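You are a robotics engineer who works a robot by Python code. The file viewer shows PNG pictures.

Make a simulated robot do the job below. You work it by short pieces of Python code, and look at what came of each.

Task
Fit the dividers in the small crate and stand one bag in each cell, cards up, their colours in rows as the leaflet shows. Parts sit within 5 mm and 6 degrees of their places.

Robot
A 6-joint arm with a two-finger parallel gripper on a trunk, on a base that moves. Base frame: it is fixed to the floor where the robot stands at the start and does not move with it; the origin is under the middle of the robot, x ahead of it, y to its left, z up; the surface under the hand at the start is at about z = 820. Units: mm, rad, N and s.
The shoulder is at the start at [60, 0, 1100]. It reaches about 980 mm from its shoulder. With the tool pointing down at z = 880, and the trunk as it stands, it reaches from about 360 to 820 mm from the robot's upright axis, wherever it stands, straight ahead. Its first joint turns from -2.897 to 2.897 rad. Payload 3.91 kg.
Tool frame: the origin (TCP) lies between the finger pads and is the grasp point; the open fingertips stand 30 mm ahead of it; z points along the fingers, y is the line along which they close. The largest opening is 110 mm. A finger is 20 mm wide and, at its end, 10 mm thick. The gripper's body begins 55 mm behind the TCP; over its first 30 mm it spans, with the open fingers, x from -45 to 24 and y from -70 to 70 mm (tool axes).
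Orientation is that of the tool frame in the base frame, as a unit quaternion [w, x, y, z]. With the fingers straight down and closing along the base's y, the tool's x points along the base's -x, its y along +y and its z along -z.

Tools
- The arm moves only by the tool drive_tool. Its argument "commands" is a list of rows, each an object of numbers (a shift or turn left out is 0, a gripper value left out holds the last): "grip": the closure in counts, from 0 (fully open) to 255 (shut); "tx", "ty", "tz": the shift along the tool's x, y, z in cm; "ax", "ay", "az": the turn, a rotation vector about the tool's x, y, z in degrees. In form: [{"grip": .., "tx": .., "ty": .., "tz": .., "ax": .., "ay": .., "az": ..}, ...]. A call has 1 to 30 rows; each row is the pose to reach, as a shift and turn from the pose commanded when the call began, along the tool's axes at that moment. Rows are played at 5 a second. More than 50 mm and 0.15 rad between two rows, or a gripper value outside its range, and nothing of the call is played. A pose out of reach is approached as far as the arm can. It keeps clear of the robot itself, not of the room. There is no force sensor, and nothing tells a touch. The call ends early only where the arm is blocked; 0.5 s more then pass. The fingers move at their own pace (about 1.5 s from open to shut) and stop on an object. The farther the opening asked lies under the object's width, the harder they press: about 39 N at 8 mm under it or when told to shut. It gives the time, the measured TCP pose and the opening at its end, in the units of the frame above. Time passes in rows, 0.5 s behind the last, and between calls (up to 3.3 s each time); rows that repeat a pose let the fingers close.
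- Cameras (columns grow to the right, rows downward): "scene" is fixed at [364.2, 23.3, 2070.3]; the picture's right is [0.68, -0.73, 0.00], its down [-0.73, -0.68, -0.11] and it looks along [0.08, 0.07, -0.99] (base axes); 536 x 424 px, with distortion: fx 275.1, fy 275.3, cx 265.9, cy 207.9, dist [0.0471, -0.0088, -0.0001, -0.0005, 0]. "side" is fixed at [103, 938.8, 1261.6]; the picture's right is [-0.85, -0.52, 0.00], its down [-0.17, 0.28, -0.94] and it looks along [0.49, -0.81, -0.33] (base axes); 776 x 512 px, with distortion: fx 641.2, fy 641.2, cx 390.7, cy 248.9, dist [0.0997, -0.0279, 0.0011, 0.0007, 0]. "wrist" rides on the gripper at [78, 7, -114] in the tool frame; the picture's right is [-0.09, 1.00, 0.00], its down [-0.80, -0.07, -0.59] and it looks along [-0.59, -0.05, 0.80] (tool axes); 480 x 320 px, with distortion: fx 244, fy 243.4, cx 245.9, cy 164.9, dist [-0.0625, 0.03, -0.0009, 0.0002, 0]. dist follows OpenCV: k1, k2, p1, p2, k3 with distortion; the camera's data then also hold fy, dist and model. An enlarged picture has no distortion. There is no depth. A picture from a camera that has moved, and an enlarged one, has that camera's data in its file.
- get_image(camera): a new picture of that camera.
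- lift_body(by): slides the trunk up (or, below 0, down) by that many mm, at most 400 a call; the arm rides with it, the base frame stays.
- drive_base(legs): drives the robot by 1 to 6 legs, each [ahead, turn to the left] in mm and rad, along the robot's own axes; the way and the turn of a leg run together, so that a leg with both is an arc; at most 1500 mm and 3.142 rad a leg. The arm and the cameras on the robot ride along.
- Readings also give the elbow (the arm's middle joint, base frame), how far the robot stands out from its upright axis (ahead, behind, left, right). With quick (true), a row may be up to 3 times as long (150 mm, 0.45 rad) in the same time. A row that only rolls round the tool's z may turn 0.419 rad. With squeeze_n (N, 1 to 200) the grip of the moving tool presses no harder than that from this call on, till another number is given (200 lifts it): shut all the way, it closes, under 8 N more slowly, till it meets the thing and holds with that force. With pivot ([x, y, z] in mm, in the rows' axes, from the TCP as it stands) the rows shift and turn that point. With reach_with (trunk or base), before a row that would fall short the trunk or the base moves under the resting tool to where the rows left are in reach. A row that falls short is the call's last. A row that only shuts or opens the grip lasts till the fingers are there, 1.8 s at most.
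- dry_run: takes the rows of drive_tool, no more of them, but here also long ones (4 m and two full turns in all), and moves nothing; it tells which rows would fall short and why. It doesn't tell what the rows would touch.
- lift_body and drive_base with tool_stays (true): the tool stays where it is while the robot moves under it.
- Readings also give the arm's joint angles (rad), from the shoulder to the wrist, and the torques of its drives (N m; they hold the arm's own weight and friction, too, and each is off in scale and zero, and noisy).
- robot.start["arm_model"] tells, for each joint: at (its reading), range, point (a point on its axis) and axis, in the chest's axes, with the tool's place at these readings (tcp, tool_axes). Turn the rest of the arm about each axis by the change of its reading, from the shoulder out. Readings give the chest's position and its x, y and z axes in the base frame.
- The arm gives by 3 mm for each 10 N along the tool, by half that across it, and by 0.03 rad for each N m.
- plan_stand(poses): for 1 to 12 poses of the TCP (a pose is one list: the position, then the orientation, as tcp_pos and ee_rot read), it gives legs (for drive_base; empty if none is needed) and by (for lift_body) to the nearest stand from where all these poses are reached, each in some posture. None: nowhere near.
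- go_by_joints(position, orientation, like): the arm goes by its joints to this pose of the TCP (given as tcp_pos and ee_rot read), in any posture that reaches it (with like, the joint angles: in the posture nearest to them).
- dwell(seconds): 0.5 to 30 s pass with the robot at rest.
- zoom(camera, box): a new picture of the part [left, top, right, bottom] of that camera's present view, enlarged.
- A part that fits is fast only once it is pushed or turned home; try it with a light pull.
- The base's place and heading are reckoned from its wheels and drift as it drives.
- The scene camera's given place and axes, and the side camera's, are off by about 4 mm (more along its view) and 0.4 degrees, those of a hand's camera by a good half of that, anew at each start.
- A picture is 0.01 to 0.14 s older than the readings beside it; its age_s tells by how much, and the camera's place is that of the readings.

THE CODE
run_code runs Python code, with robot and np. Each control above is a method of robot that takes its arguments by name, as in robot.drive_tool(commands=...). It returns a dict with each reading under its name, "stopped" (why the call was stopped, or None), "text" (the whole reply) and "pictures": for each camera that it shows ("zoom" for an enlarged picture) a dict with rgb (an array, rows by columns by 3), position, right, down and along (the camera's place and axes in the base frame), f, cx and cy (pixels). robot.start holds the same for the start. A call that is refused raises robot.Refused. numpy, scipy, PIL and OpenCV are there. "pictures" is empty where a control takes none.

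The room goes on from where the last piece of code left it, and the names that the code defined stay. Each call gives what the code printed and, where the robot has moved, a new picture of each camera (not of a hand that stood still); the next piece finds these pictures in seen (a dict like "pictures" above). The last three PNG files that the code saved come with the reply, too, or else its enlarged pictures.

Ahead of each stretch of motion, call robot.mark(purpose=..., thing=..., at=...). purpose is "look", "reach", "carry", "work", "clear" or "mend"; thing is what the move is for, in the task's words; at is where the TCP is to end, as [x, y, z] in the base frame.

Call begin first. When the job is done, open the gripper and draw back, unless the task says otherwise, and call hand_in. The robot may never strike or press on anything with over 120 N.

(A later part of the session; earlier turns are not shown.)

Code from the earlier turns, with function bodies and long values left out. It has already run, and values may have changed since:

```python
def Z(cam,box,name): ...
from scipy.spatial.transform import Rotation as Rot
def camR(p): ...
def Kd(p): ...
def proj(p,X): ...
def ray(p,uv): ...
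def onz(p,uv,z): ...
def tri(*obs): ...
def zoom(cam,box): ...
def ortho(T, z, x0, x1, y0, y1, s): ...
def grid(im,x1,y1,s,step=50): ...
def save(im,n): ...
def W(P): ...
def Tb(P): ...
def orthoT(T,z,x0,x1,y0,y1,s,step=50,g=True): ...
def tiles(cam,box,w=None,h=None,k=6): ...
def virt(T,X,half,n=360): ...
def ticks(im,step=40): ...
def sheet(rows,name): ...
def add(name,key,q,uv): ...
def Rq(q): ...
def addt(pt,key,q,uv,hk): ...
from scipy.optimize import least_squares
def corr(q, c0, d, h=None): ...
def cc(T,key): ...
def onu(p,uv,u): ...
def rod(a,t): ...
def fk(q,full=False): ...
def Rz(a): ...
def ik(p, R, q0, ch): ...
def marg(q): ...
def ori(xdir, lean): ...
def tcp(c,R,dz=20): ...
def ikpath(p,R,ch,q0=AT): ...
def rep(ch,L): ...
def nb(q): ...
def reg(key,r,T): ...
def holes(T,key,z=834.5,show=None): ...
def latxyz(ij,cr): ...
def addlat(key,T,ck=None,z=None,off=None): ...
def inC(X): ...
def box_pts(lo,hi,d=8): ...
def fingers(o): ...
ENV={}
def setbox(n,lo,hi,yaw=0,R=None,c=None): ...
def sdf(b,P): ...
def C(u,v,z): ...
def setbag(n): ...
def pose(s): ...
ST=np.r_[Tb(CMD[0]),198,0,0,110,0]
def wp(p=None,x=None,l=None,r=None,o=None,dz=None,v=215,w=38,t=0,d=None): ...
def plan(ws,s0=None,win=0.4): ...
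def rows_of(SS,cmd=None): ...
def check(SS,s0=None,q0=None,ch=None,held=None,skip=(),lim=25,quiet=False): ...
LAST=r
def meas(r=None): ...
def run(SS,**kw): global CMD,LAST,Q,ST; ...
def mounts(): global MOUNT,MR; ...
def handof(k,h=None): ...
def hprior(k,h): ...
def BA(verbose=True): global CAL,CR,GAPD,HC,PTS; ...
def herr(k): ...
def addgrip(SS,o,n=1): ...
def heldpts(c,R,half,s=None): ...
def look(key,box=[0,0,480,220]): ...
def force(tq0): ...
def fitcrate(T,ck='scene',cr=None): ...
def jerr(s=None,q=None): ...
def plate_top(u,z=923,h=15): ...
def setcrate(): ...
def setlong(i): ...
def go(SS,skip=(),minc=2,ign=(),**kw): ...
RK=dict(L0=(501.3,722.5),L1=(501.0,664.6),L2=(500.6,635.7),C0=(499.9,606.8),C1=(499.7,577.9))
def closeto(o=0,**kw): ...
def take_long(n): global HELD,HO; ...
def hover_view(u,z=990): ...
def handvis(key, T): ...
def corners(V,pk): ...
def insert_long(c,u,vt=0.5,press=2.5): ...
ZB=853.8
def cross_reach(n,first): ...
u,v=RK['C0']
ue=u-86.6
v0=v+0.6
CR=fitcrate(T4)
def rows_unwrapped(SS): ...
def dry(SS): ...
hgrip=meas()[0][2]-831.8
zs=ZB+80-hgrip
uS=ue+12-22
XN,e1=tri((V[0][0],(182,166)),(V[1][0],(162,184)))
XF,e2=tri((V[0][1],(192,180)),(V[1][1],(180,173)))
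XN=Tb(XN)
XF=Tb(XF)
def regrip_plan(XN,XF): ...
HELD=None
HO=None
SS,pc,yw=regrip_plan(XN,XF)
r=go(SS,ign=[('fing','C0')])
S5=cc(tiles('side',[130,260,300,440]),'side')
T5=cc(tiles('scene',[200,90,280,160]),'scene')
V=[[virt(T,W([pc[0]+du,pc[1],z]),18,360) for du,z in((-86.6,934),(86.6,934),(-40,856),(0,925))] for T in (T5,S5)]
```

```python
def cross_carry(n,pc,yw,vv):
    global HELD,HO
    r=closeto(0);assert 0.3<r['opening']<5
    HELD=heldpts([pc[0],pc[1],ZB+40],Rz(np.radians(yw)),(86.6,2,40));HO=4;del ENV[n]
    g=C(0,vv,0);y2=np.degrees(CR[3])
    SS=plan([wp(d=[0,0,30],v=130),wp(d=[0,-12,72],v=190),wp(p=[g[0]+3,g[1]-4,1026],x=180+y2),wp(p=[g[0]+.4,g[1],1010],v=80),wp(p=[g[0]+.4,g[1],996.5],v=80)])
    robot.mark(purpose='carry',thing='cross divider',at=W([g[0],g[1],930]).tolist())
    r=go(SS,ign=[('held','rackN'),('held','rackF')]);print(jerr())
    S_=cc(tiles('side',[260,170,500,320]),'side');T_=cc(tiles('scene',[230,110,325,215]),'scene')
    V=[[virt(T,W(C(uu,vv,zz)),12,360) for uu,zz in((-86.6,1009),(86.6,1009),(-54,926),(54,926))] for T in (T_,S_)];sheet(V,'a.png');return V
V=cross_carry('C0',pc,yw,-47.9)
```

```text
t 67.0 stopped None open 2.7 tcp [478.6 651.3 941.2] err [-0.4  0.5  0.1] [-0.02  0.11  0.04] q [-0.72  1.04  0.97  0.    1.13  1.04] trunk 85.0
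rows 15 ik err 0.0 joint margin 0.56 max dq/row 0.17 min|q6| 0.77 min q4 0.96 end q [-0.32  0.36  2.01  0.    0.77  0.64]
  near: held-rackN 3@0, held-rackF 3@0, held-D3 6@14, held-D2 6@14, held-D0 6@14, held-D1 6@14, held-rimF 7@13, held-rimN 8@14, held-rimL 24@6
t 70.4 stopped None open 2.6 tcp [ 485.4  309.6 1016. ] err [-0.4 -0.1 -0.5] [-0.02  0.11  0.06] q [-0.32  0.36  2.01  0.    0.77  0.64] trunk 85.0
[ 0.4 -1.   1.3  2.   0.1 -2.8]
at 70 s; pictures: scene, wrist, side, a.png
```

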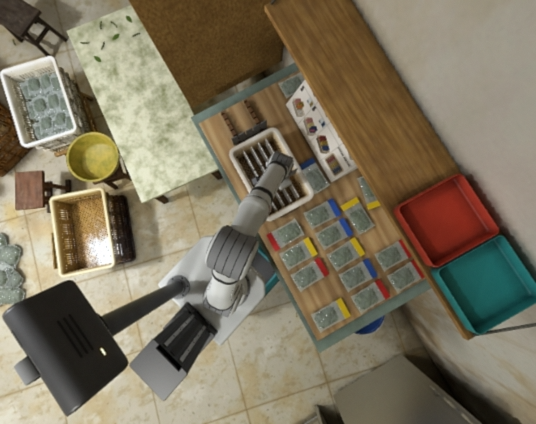

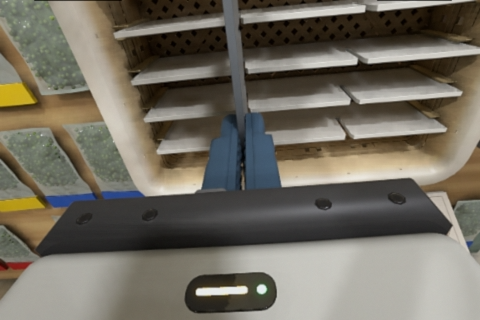

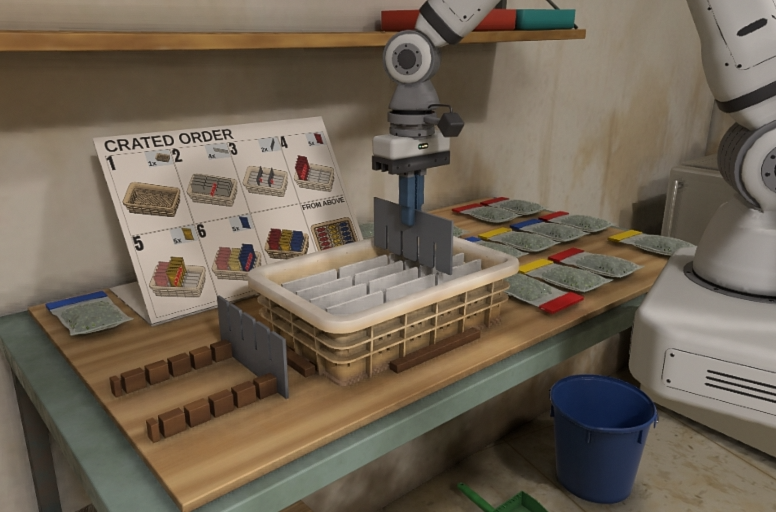

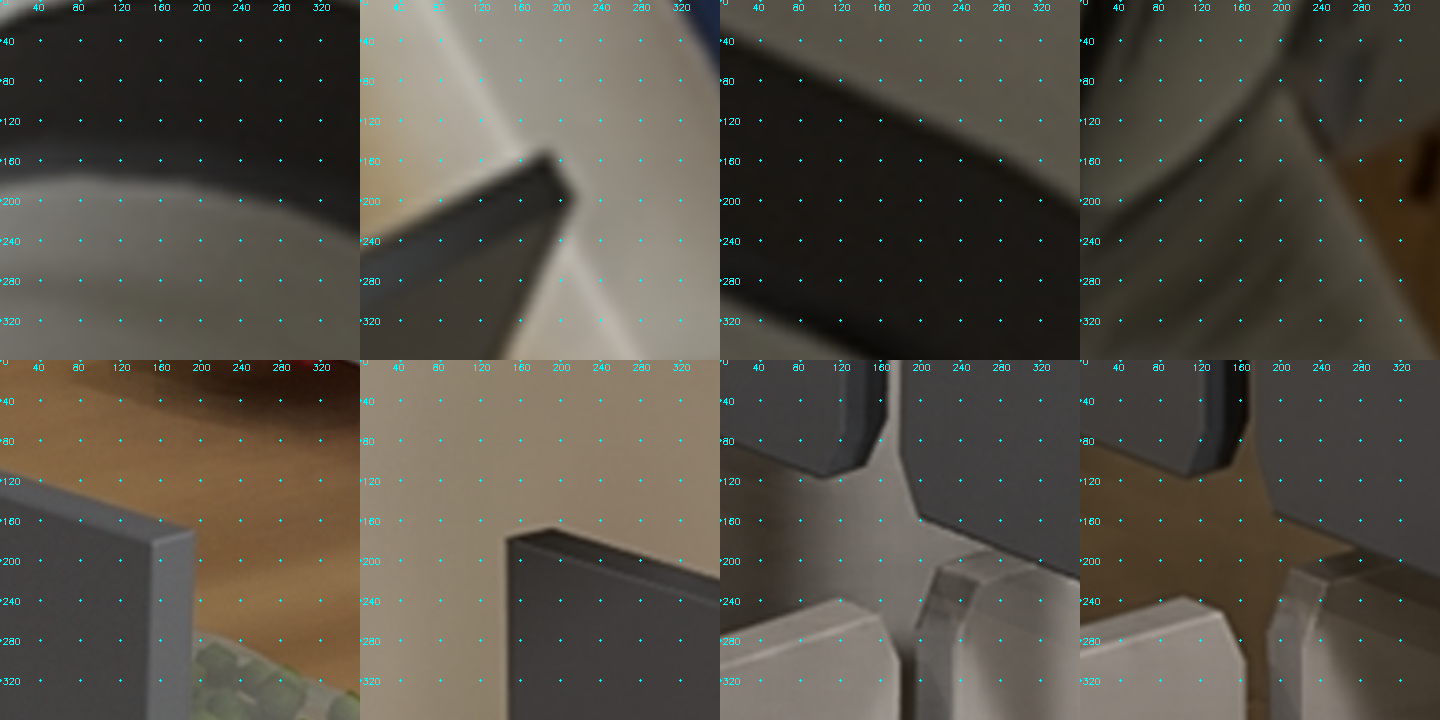

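```python
def cross_meas(V,farS,farD,nearD):
    XF,e=tri((V[0][1],farS),(V[1][1],farD));XF=inC(XF)
    o=V[1][0]['position'];d=ray(V[1][0],[nearD])[0];ts=np.linspace(400,1000,6001);Pp=inC(o+d*ts[:,None]);XN=Pp[np.argmin(np.abs(XF[0]-Pp[:,0]-173.3))]
    print(XN,XF,e);return (XN+XF)/2
c=cross_meas(V,(203,173),(168,172),(173,176))
def insert_cross(c,vv):
    d=np.clip([0.1-c[0],vv-c[1]],-1,1);print('corr',d);tq0=np.array(LAST['joint torques'])
    tot=922.8-c[2]
    r=run(plan([wp(d=[d[0],d[1],-16],v=35),wp(d=[0,0,-24],v=60),wp(d=[0,0,-14],v=35)]));print(force(tq0))
    assert meas()[0][2]-pose(ST)[0][2]<2,'resistance'
    r=run(plan([wp(d=[0,0,tot+54+4],v=60),wp(d=[0,0,-7],v=25)]));print(force(tq0))
insert_cross(c,-47.9)
S_=cc(tiles('side',[290,220,500,320]),'side');save(virt(S_,W(C(0,-20,915)),110,1000)['rgb'],'a.png')
```

```text
[ -85.07  -48.83 1008.71] [  88.21  -48.24 1009.13] [0.0, 0.0]
corr [-1.    0.64]
t 72.4 stopped None open 2.6 tcp [484.6 310.9 962.2] err [-0.2  0.5 -0.3] [-0.02  0.11  0.06] q [-0.32  0.46  2.05  0.    0.64  0.64] trunk 85.0
[ 1.9  2.4 -2.9]
t 73.9 stopped None open 2.6 tcp [482.6 310.1 928.9] err [-2.2 -0.2  1.5] [-0.02  0.11  0.06] q [-0.32  0.52  2.06  0.    0.56  0.64] trunk 85.0
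[0.8 2.5 8.3]
at 74 s; pictures: scene, wrist, side, a.png
```

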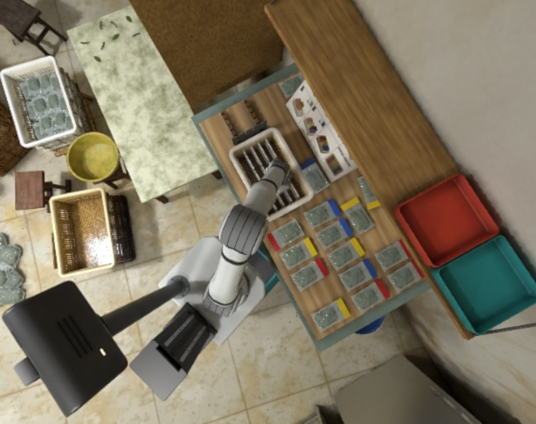

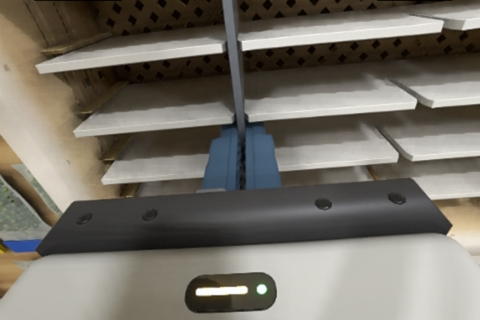

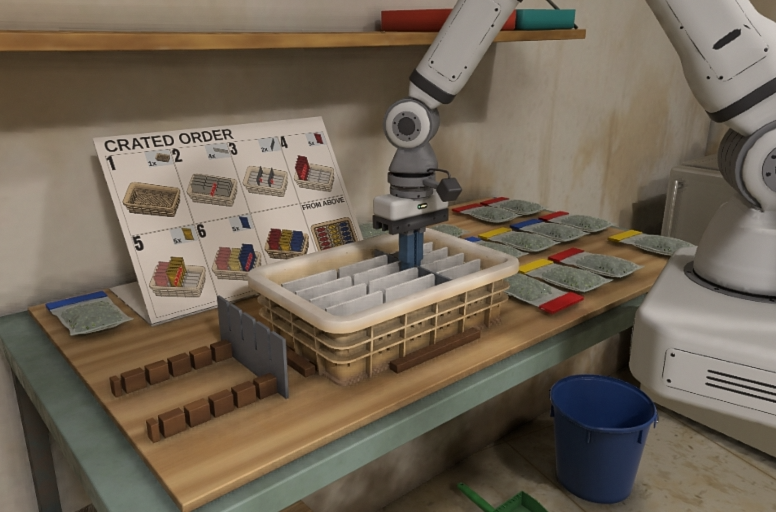

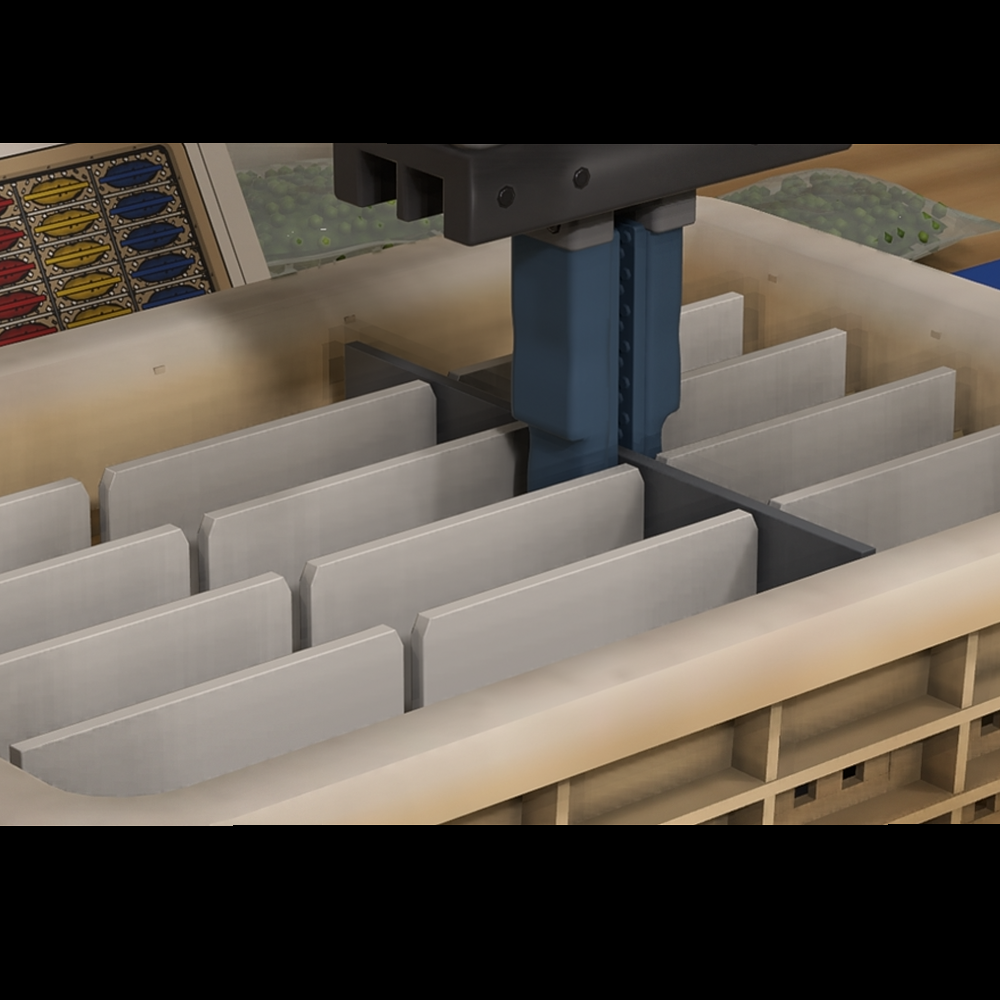

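```python
def setcross(i): ENV['X%d'%i]=(C(0,(-48,50)[i],883),np.array([86.6,2,40.]),Rz(CR[3]))
setcross(0);HELD=None;HO=None
u,v=RK['C1'];ue=u-86.6;v0=v+0.6
SS=plan([wp(o=16,d=[0,0,3],t=0.4),wp(d=[0,0,70],v=170),wp(p=[ue-40,v0,990],x=179.55,l=72,r=-168,dz=20,o=16,w=62),wp(p=[ue-34,v0,885],l=90,r=-180,v=130)])
assert dry(SS)
robot.mark(purpose='reach',thing='cross divider',at=W([ue-8,v0,884]).tolist())
r=go(SS,ign=[('fing','X0')],quick=True);print(jerr())
T4=tiles('scene',[230,120,320,210]);CR=fitcrate(T4);setcrate()
save(orthoT(cc(T4,'scene'),923,360,620,170,550,3,20),'b.png')
SS=addgrip(plan([wp(p=[ue+12,v0,884],v=90)]),0);check(SS);
```

```text
every row is in reach
rows 26 ik err 0.0 joint margin 0.46 max dq/row 0.18 min|q6| 0.53 min q4 1.62 end q [-1.18  1.17  1.62 -1.63  1.55 -0.35]
  near: fing-X0 -2@0, fing-D1 5@3, fing-D2 7@3, body-board 16@25, body-table 19@25, fing-rimN 19@23, fing-rimL 19@23, fing-C1 25@25
t 79.6 stopped None open 15.8 tcp [358.  579.3 885.3] err [-1.1  0.6  0.3] [ 0.1  -0.15 -0.18] q [-1.18  1.18  1.61 -1.63  1.55 -0.35] trunk 85.0
[-1.   1.4 -6.8  3.5  4.1 -2.4]
crate [485.91 357.61] yaw -0.71 n 95 rms 0.11
rows 6 ik err 0.0 joint margin 0.46 max dq/row 0.03 min|q6| 1.52 min q4 1.60 end q [-1.1   1.18  1.6  -1.71  1.52 -0.36]
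  near: fing-C1 -2@5, body-board 7@4, fing-rimL 16@4, fing-rimN 16@4, body-table 18@4, body-rimN 18@4, body-rimL 18@4, fing-rackN 20@4
at 80 s; pictures: scene, wrist, side, b.png
```

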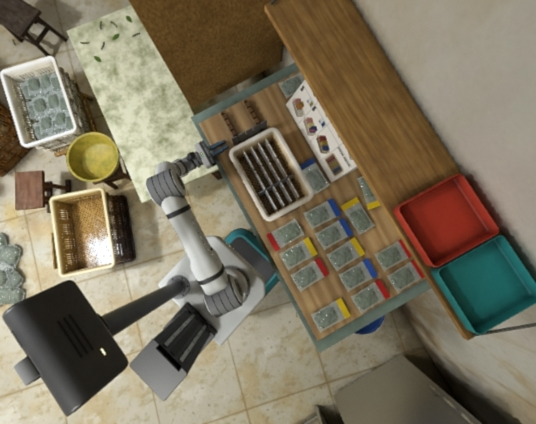

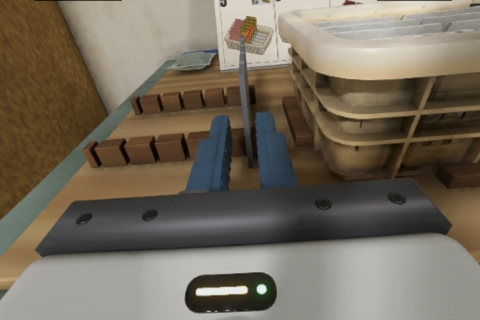

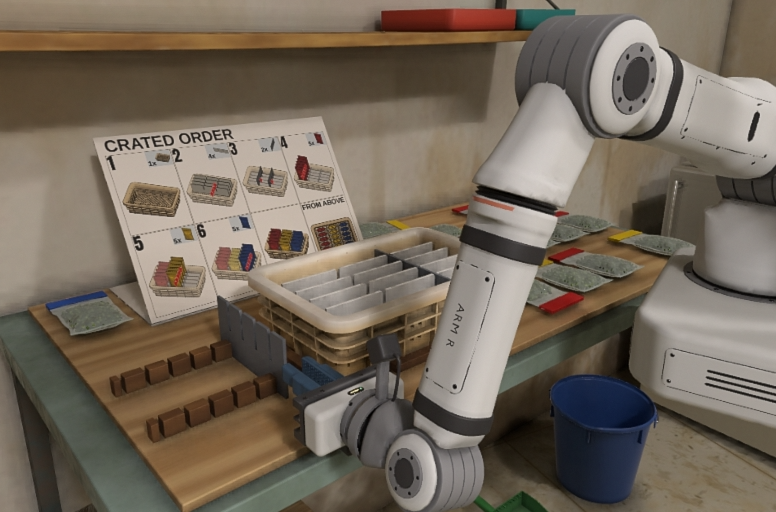

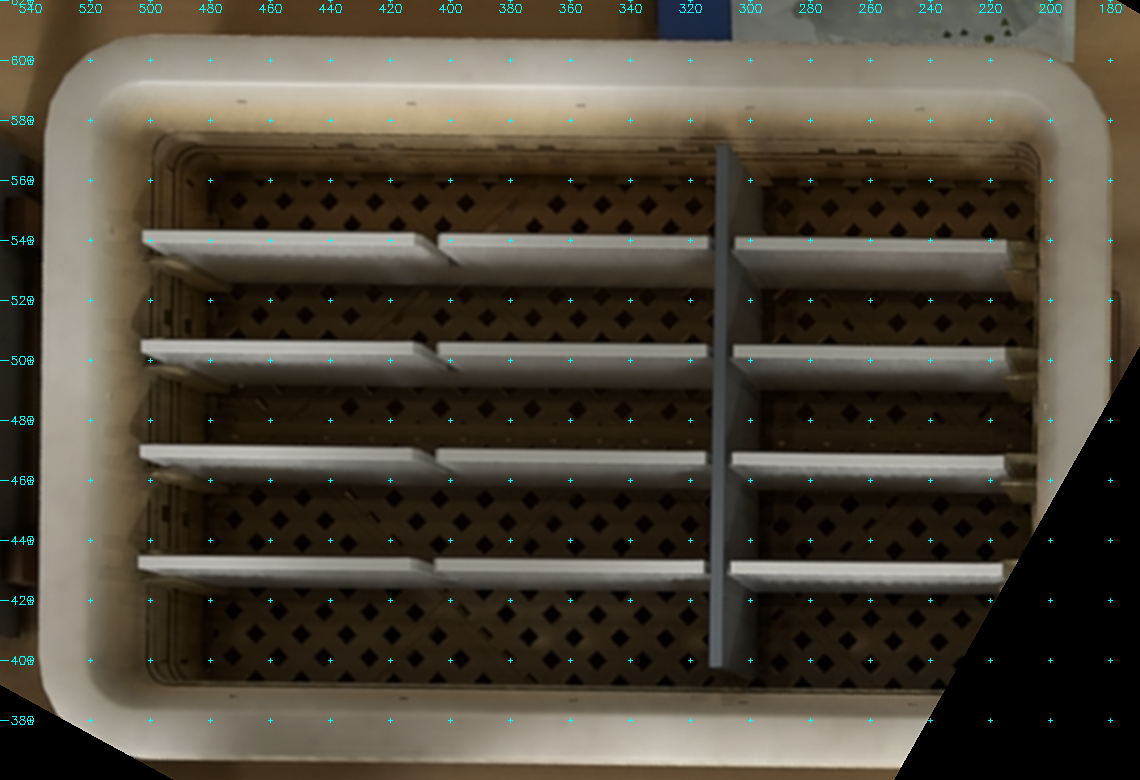

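```python
r=go(SS,ign=[('fing','C1')]);assert 0.3<r['opening']<5
HELD=heldpts([u,v,871.8],Rz(np.radians(-.45)),(86.6,2,40));HO=4;del ENV['C1']
zs=881.8;uS=ue+12-22
SS=plan([wp(d=[0,0,38],v=110),wp(p=[uS,622,938],v=130),wp(r=0,w=70),wp(p=[uS,622,zs+6],v=110),wp(p=[uS,622,zs-0.6],v=25)])
assert dry(SS)
robot.mark(purpose='carry',thing='cross divider',at=W(pose(SS[-1])[0]).tolist())
r=go(SS,ign=[('held','rackN'),('held','rackF'),('held','board')],quick=True);print(jerr())
S5=cc(tiles('side',[130,260,320,440]),'side');T5=cc(tiles('scene',[200,90,280,160]),'scene')
pc=np.array([uS-12+86.6,621.6])
V=[[virt(T,W([pc[0]+du,pc[1],z]),18,360) for du,z in((-86.6,934),(86.6,934),(-40,856),(80,856))] for T in (T5,S5)];sheet(V,'a.png')
```

```text
rows 6 ik err 0.0 joint margin 0.46 max dq/row 0.03 min|q6| 1.52 min q4 1.60 end q [-1.1   1.18  1.6  -1.71  1.52 -0.36]
  near: fing-C1 -2@5, body-board 7@4, fing-rimL 16@4, fing-rimN 16@4, body-table 18@4, body-rimN 18@4, body-rimL 18@4, fing-rackN 20@4
t 81.7 stopped None open 2.8 tcp [405.3 578.  883.2] err [ 0.2 -0.6 -0.8] [ 0.08  0.01 -0.02] q [-1.1   1.18  1.6  -1.71  1.52 -0.35] trunk 85.0
every row is in reach
rows 23 ik err 0.0 joint margin 0.32 max dq/row 0.24 min|q6| 1.51 min q4 1.44 end q [-1.15  1.24  1.44 -1.66  1.52  2.68]
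  near: held-rackF -7@1, held-rackN -6@1, held-board 2@0, body-board 10@0, held-table 13@0, body-rimN 18@0, body-rimL 18@0, body-table 20@19, fing-rimL 22@0, fing-rimN 22@0, fing-rackN 23@0
t 86.6 stopped None open 2.7 tcp [382.3 623.  882. ] err [-0.8  0.9  0.8] [-0.08 -0.01  0.14] q [-1.15  1.24  1.44 -1.66  1.52  2.68] trunk 85.0
[-1.1 -2.8  6.2 -3.2  0.   1.3]
at 87 s; pictures: scene, wrist, side, a.png
```

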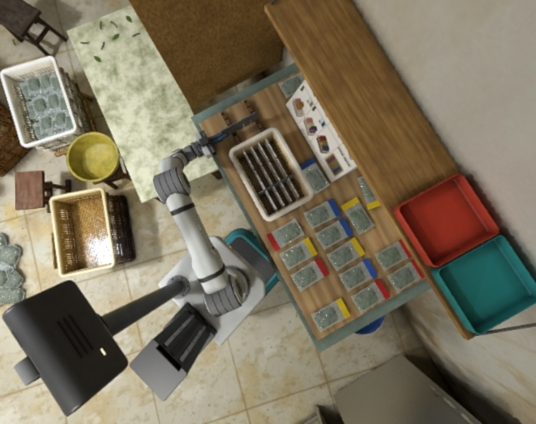

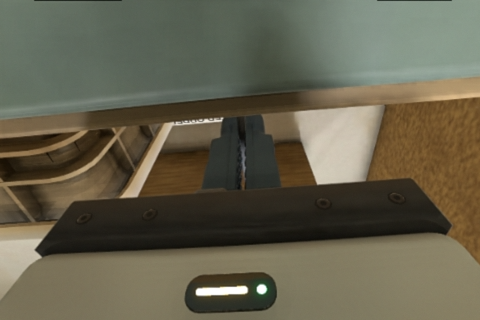

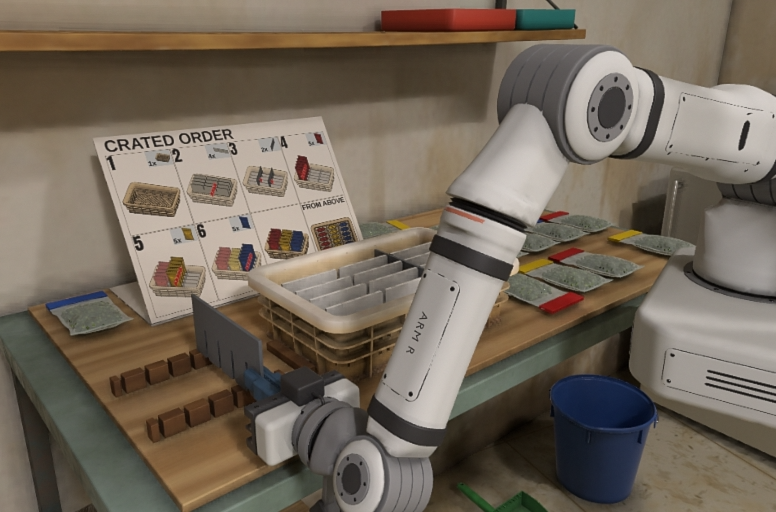

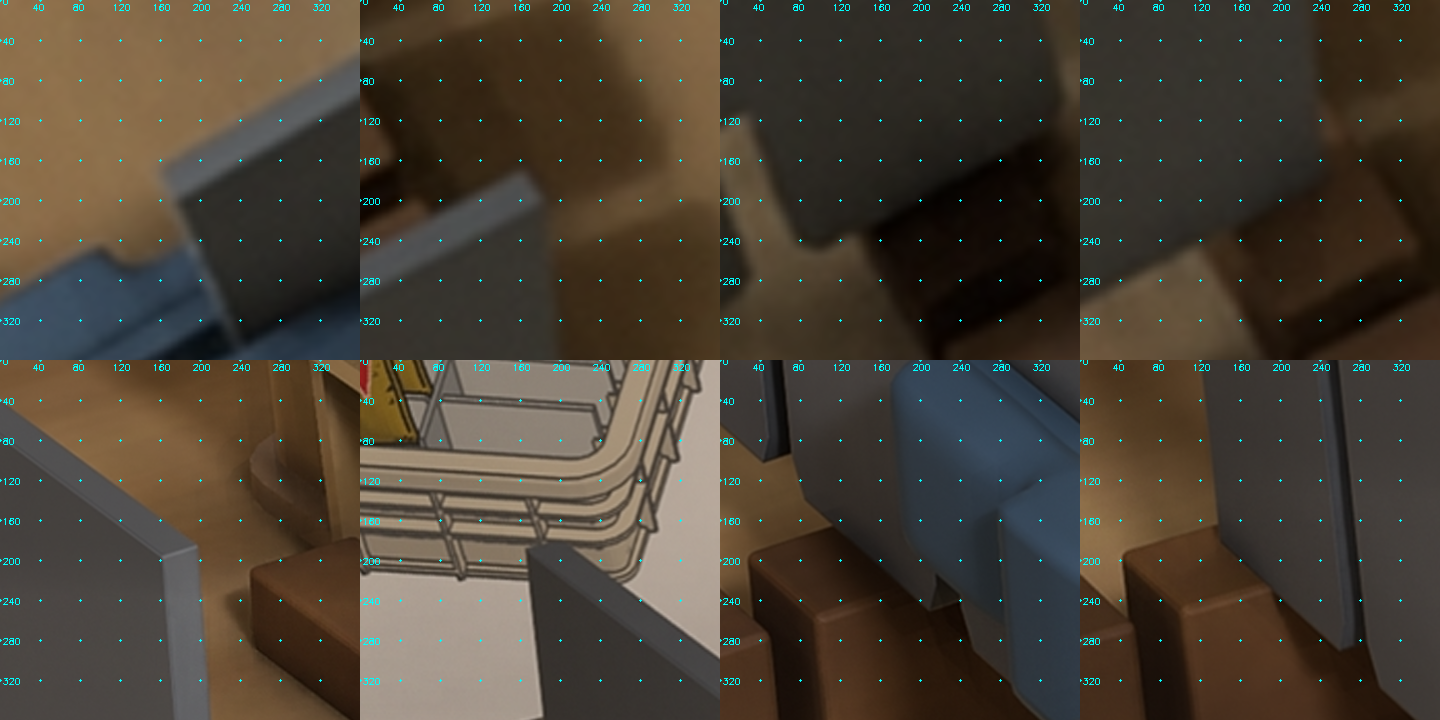

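```python
XN,e1=tri((V[0][0],(167,181)),(V[1][0],(180,191)));XF,e2=tri((V[0][1],(175,186)),(V[1][1],(185,186)));XN=Tb(XN);XF=Tb(XF);print(XN,XF,e1,e2)
HELD=None;HO=None
SS,pc,yw=regrip_plan(XN,XF);setbox('C1',(pc[0]-86.6,pc[1]-2,ZB),(pc[0]+86.6,pc[1]+2,ZB+80),yw)
assert dry(SS)
robot.mark(purpose='reach',thing='cross divider',at=W(pose(SS[-1])[0]).tolist())
r=go(SS,ign=[('fing','C1')]);print(jerr())
Ww=zoom('wrist',[160,0,340,200]);save(Ww['rgb'],'b.png')
```

```text
[389.94 622.32 933.43] [563.64 621.39 933.47] [0.1, 0.1] [0.0, 0.0]
every row is in reach
rows 18 ik err 0.0 joint margin 0.32 max dq/row 0.20 min|q6| 0.78 min q4 1.13 end q [-0.7   0.96  1.13  0.    1.05  1.02]
  near: fing-C1 -2@0, body-table 20@0
t 90.6 stopped None open 15.8 tcp [476.5 623.3 941.8] err [-0.3  1.4  0.7] [0.   0.   0.01] q [-0.7   0.96  1.13  0.    1.05  1.02] trunk 85.0
[-1.2  1.6 -5.1  1.9  4.1 -2.3]
at 91 s; pictures: scene, wrist, side, b.png
```

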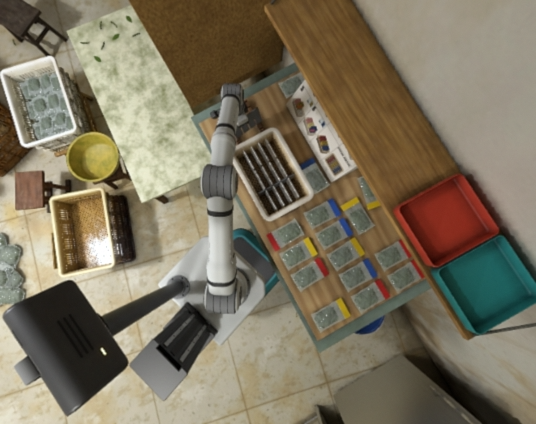

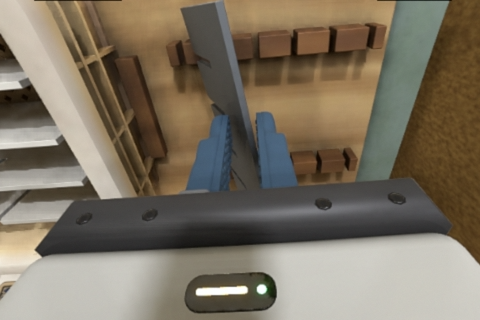

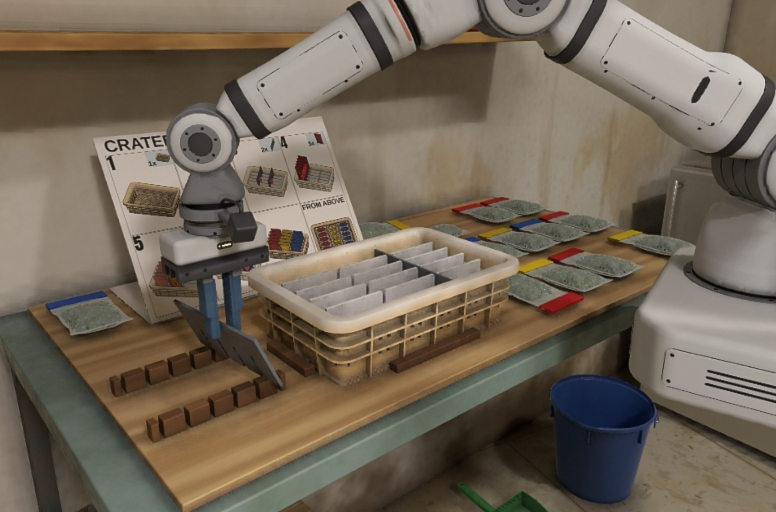

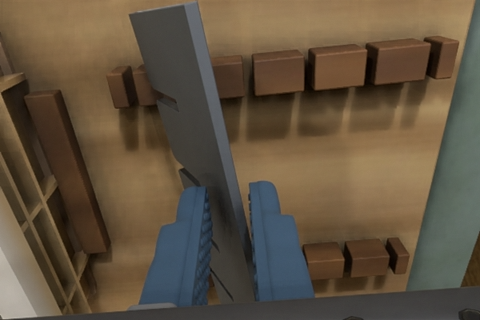

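```python
S6=cc(tiles('side',[150,260,320,420]),'side');T6=cc(tiles('scene',[205,90,285,160]),'scene');W6=look('w6',[120,0,360,210]);W6c=cc(W6,'w6')
qa=virt(S6,W([470,612,890]),75,1000);save(ticks(qa['rgb']),'a.png')
qb=virt(W6c,W([450,612,900]),80,1000);save(ticks(qb['rgb']),'b.png')
qc=virt(T6,W([490,612,890]),110,900);save(ticks(qc['rgb']),'c.png')
```

```text
w6 cam in tool [  77.6    6.2 -114.5] [[-0.085, 0.9964, -0.0015], [-0.8024, -0.0694, -0.5927], [-0.5907, -0.0492, 0.8053]]
at 91 s; pictures: a.png, b.png, c.png
```

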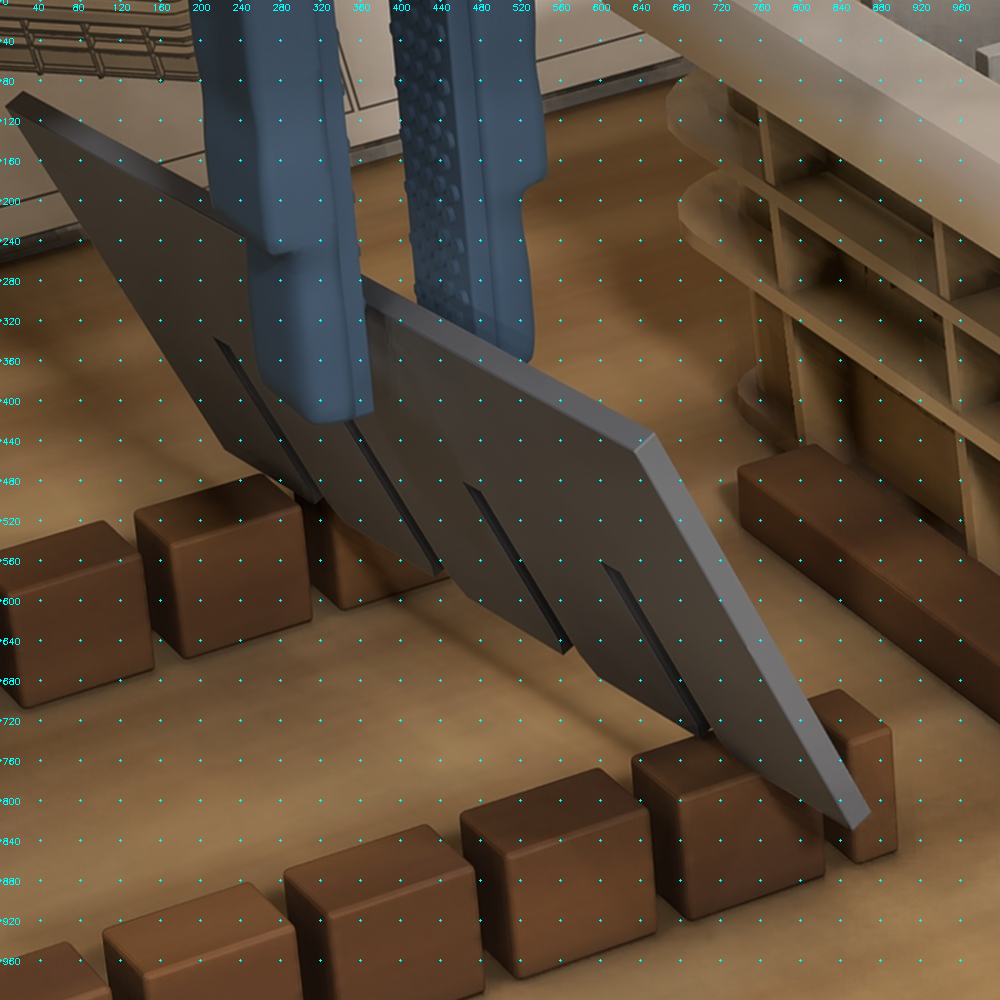

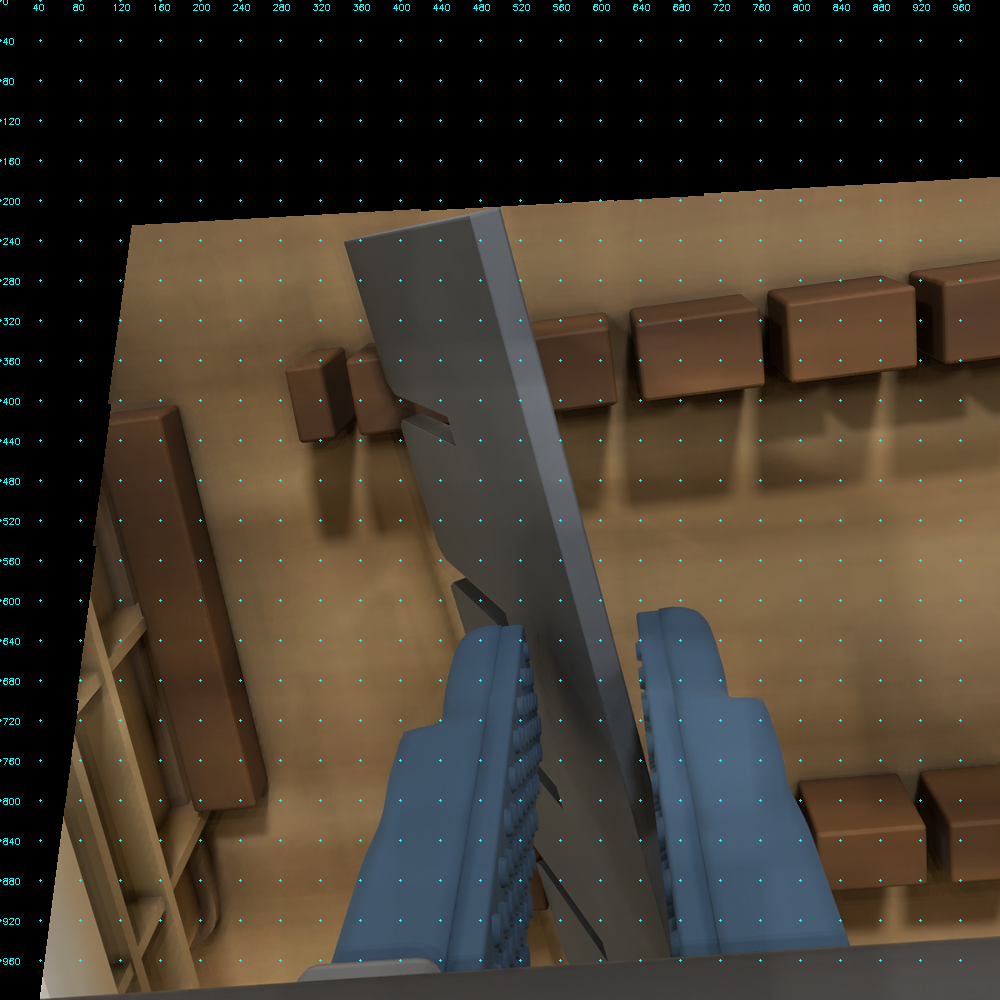

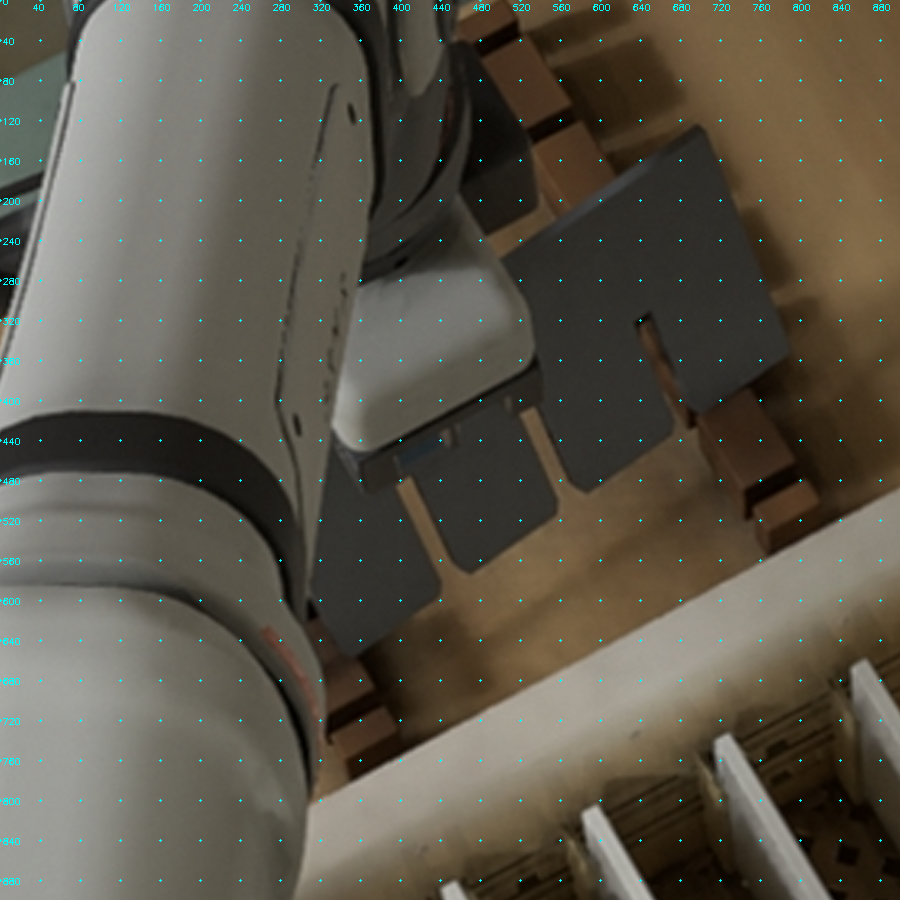

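```python
# plate frame: x along (+u), y normal (+v), z up; origin mid of the plate
obs=[(qa,(-86.6,2,40),(635,450)),(qa,(-86.6,-2,40),(654,433)),(qa,(-86.6,2,-40),(852,830)),(qa,(-86.6,-2,-40),(870,813)),(qa,(86.6,2,40),(5,105)),(qa,(86.6,-2,40),(23,92)),(qa,(86.6,2,-40),(225,449)),
(qb,(-86.6,-2,-40),(344,242)),(qc,(86.6,-2,-40),(792,352)),(qc,(86.6,2,40),(698,124))]
def fitbody(obs,x0):
    def f(x):
        R=Rot.from_rotvec(x[3:]).as_matrix()
        return np.concatenate([np.cross(ray(q,[uv])[0],W(R@np.array(p)+x[:3])-q['position']) for q,p,uv in obs])
    s=least_squares(f,x0,x_scale=[1,1,1,.01,.01,.01]);print('res',np.linalg.norm(s.fun.reshape(-1,3),axis=1).round(1));return s.x[:3],Rot.from_rotvec(s.x[3:]).as_matrix()
pc,Rp=fitbody(obs,[480,612,890,-.4,0,0]);print(pc,Rp,Rot.from_matrix(Rp).as_euler('ZYX',degrees=True))
for p in((-86.6,0,40),(0,2,40),(0,-2,40),(86.6,0,40),(-86.6,0,-40),(-40,0,-40),(70,0,-40),(86.6,0,-40)): print(p,(Rp@p+pc).round(1))
print(meas()[0],ST)
```

```text
res [0.2 0.2 0.1 0.3 0.4 0.4 0.3 1.4 0.4 0.6]
[493.97 613.49 890.48] [[ 0.99 -0.11 -0.04]
 [ 0.12  0.91  0.41]
 [-0.01 -0.41  0.91]] [  6.68   0.56 -24.17]
(-86.6, 0, 40) [406.4 619.7 927.8]
(0, 2, 40) [492.2 631.6 926.2]
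(0, -2, 40) [492.6 628.  927.8]
(86.6, 0, 40) [578.4 639.9 926.1]
(-86.6, 0, -40) [409.5 587.1 854.8]
(-40, 0, -40) [455.8 592.5 854.4]
(70, 0, -40) [565.  605.3 853.3]
(86.6, 0, -40) [581.5 607.3 853.1]
[476.53 623.26 941.8 ] [476.79 621.86 921.1  179.69   0.     0.    16.    20.  ]
at 91 s; pictures: none, as the robot has not moved
```

```python
R_old=pose(ST)[1];ST[3]-=90;ST[5]=-90;assert np.abs(pose(ST)[1]-R_old).max()<1e-9
bot=Rp@np.array([0,0,-40.])+pc;t=np.radians(19);ywp=6.7
up=Rz(np.radians(ywp))@np.array([0,np.sin(t),np.cos(t)]);ref=bot+up*(80-12.7);print(bot,ref)
ENV['C1']=(pc,np.array([86.6,2,40]),Rp)
SS=plan([wp(p=ref-[0,.6,0],x=90+ywp,l=19,w=14,v=60)])
qs,b,e=check(SS);assert dry(SS) and b[('fing','C1')][0]>-2.5
robot.mark(purpose='mend',thing='cross divider',at=W(pose(SS[-1])[0]).tolist())
r=run(SS)
S6=cc(tiles('side',[150,260,320,420]),'side');qa=virt(S6,W([480,612,890]),80,800);save(ticks(qa['rgb']),'a.png')
```

```text
[495.51 597.19 853.98] [492.96 618.95 917.62]
rows 10 ik err 0.0 joint margin 0.47 max dq/row 0.07 min|q6| 1.06 min q4 0.66 end q [-0.74  1.21  0.66 -0.19  1.54  0.97]
  near: fing-C1 -2@5
every row is in reach
t 93.2 stopped None open 15.8 tcp [491.2 625.  936.4] err [-1.   0.2 -0.1] [ 0.09  0.19 -0.25] q [-0.74  1.21  0.66 -0.19  1.54  0.97] trunk 85.0
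at 93 s; pictures: scene, wrist, side, a.png
```

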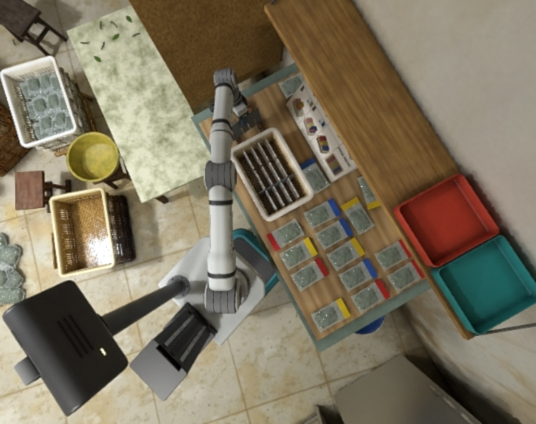

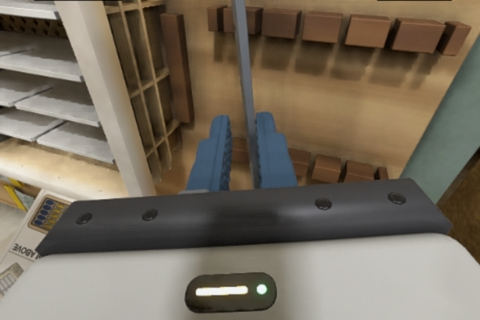

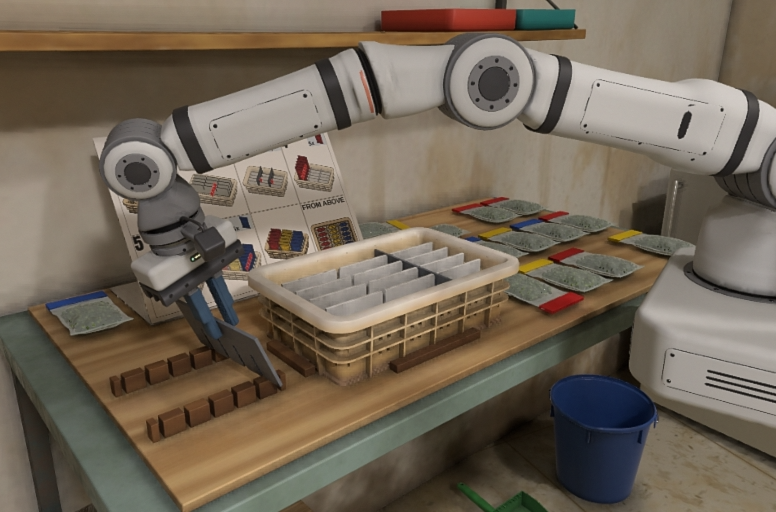

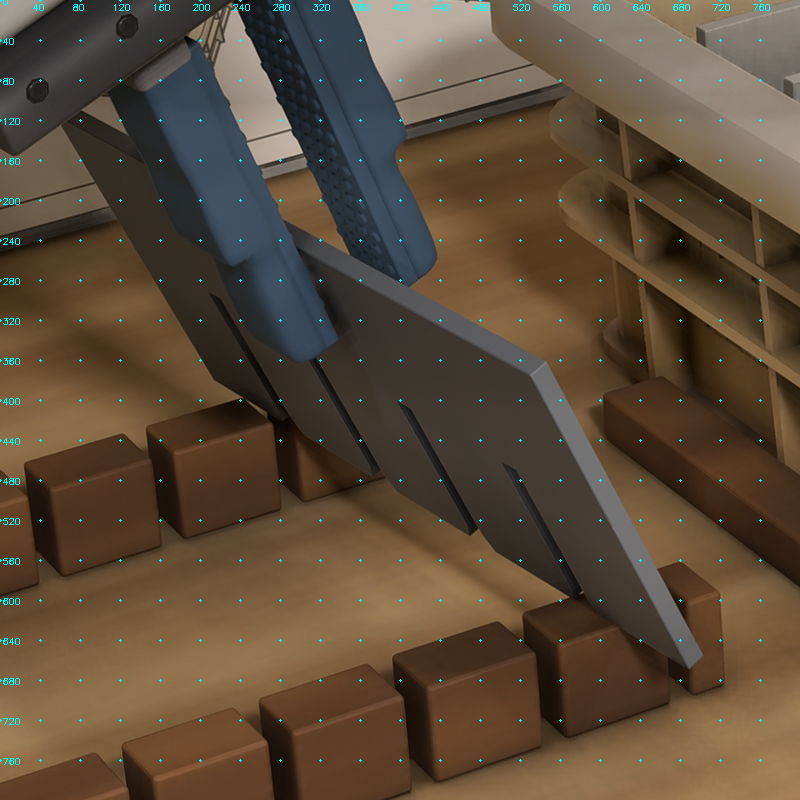

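```python
r=closeto(0);assert 0.3<r['opening']<5
Rh=Rz(np.radians(ywp))@rod(np.array([1.,0,0]),-t)
HELD=heldpts(bot+up*40,Rh,(86.6,2,40));HO=4;del ENV['C1']
vv=50.5;g=C(0,vv,0);y2=np.degrees(CR[3])
SS=plan([wp(d=[-2,0,22],l=15,v=90),wp(d=[0,-8,82],l=3,v=170),wp(p=[g[0]+3,g[1]-4,1028],x=90+y2,l=0),wp(p=[g[0],g[1],1012],v=80),wp(p=[g[0],g[1],999],v=80)])
assert dry(SS)
robot.mark(purpose='carry',thing='cross divider',at=W([g[0],g[1],930]).tolist())
r=go(SS,ign=[('held','rackN'),('held','rackF')]);print(jerr())
ST[3]+=90;ST[5]=0
S_=cc(tiles('side',[260,170,500,320]),'side');T_=cc(tiles('scene',[230,110,325,215]),'scene')
V=[[virt(T,W(C(uu,vv,zz)),12,360) for uu,zz in((-86.6,1011),(86.6,1011),(-54,927),(54,927))] for T in (T_,S_)];sheet(V,'a.png')
```

```text
t 94.0 stopped None open 2.6 tcp [491.2 624.7 936.6] err [-1.  -0.2  0.1] [0.15 0.02 0.13] q [-0.74  1.21  0.67 -0.19  1.54  0.97] trunk 85.0
every row is in reach
rows 13 ik err 0.0 joint margin 0.49 max dq/row 0.17 min|q6| 0.86 min q4 0.69 end q [-0.47  0.49  1.79  0.    0.86  0.8 ]
  near: held-rackN 2@0, held-rackF 2@0, held-rimF 7@12, held-rimN 7@12, held-D3 9@12, held-D0 9@12, held-D2 9@12, held-D1 9@12, held-board 23@0, held-rimL 24@6
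t 97.1 stopped None open 2.5 tcp [ 486.6  408.2 1019.2] err [0.  0.1 0.2] [-0.34 -0.05 -0.04] q [-0.47  0.49  1.79 -0.    0.87  0.8 ] trunk 85.0
[-0.2  1.6 -2.2 -3.   4.1  2.7]
at 97 s; pictures: scene, wrist, side, a.png
```

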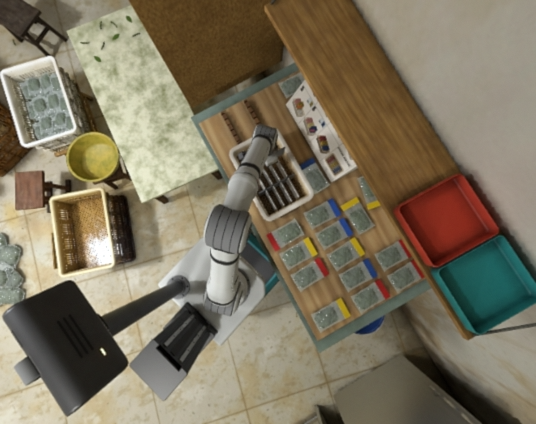

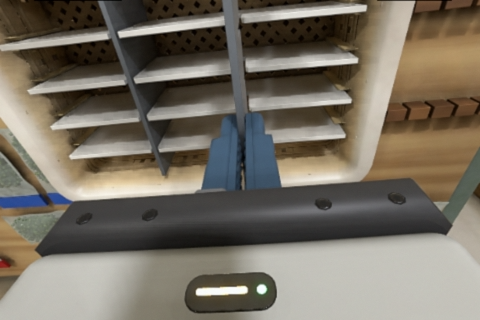

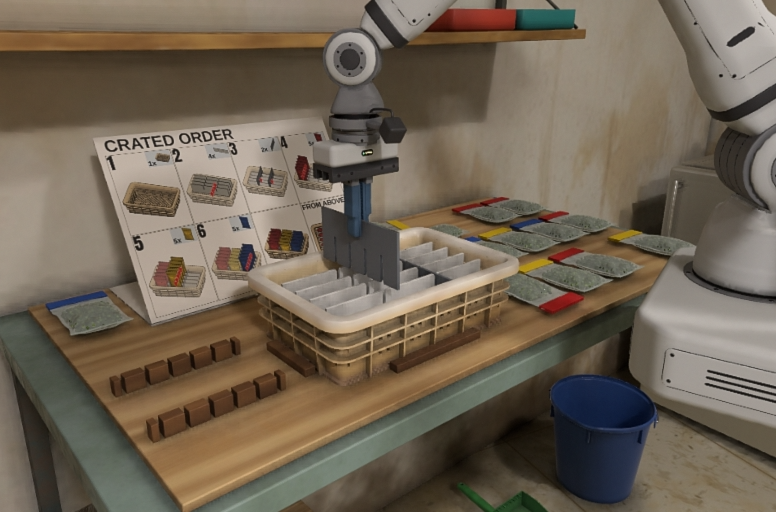

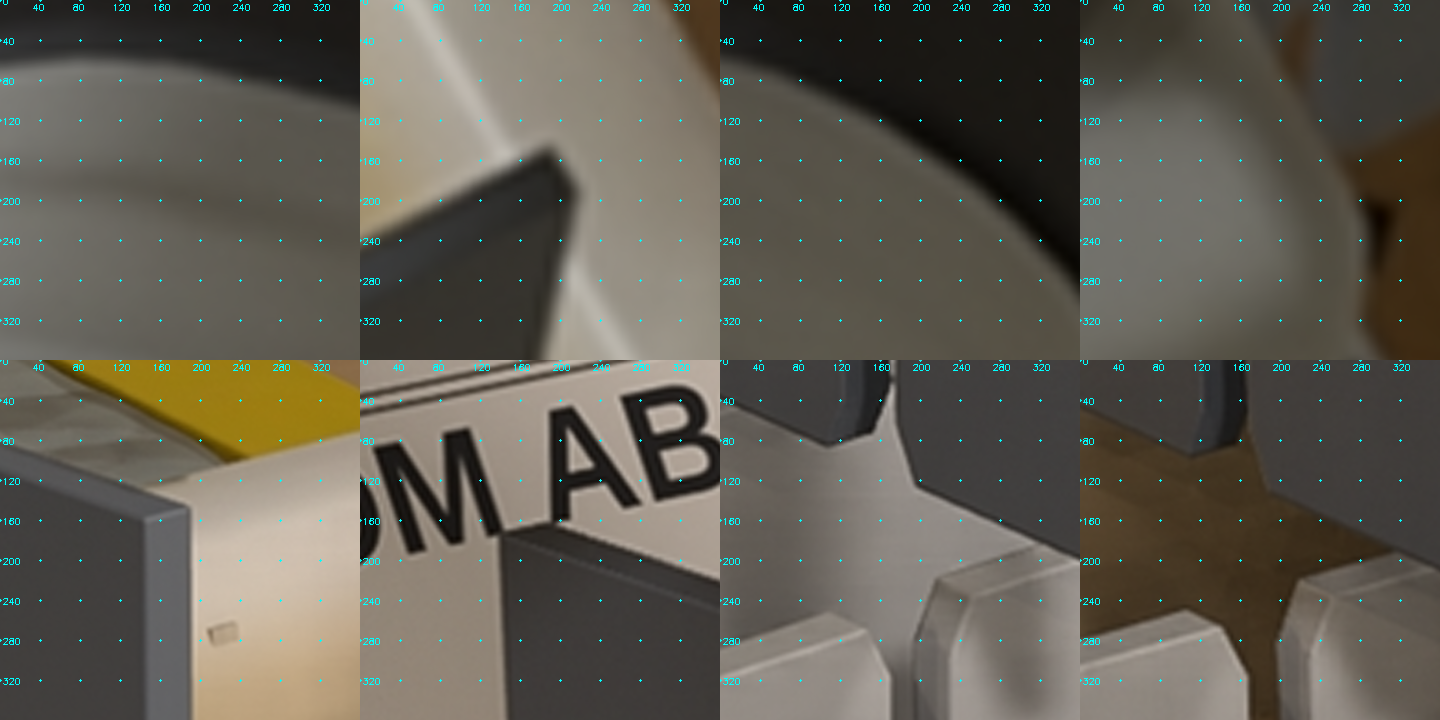

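```python
c=cross_meas(V,(204,168),(165,167),(167,153))
assert abs(c[0])<2.3 and abs(c[1]-50.5)<1.5
insert_cross(c,50.5)
S_=cc(tiles('side',[260,220,500,320]),'side');save(virt(S_,W(C(0,20,915)),120,1000)['rgb'][200:800],'a.png')
```

```text
[ -84.91   50.16 1012.37] [  88.38   50.37 1011.46] [0.1, 0.1]
corr [-1.    0.24]
t 99.1 stopped None open 2.5 tcp [486.1 407.9 964. ] err [ 0.6 -0.4 -1. ] [-0.34 -0.05  0.07] q [-0.47  0.57  1.82 -0.    0.75  0.8 ] trunk 85.0
[1.1 0.5 0.1]
t 100.9 stopped None open 2.5 tcp [484.  408.3 929.4] err [-1.5 -0.1  2.5] [-0.06 -0.36  0.07] q [-0.47  0.63  1.84 -0.01  0.67  0.8 ] trunk 85.0
[1.5 1.9 5.3]
at 101 s; pictures: scene, wrist, side, a.png
```

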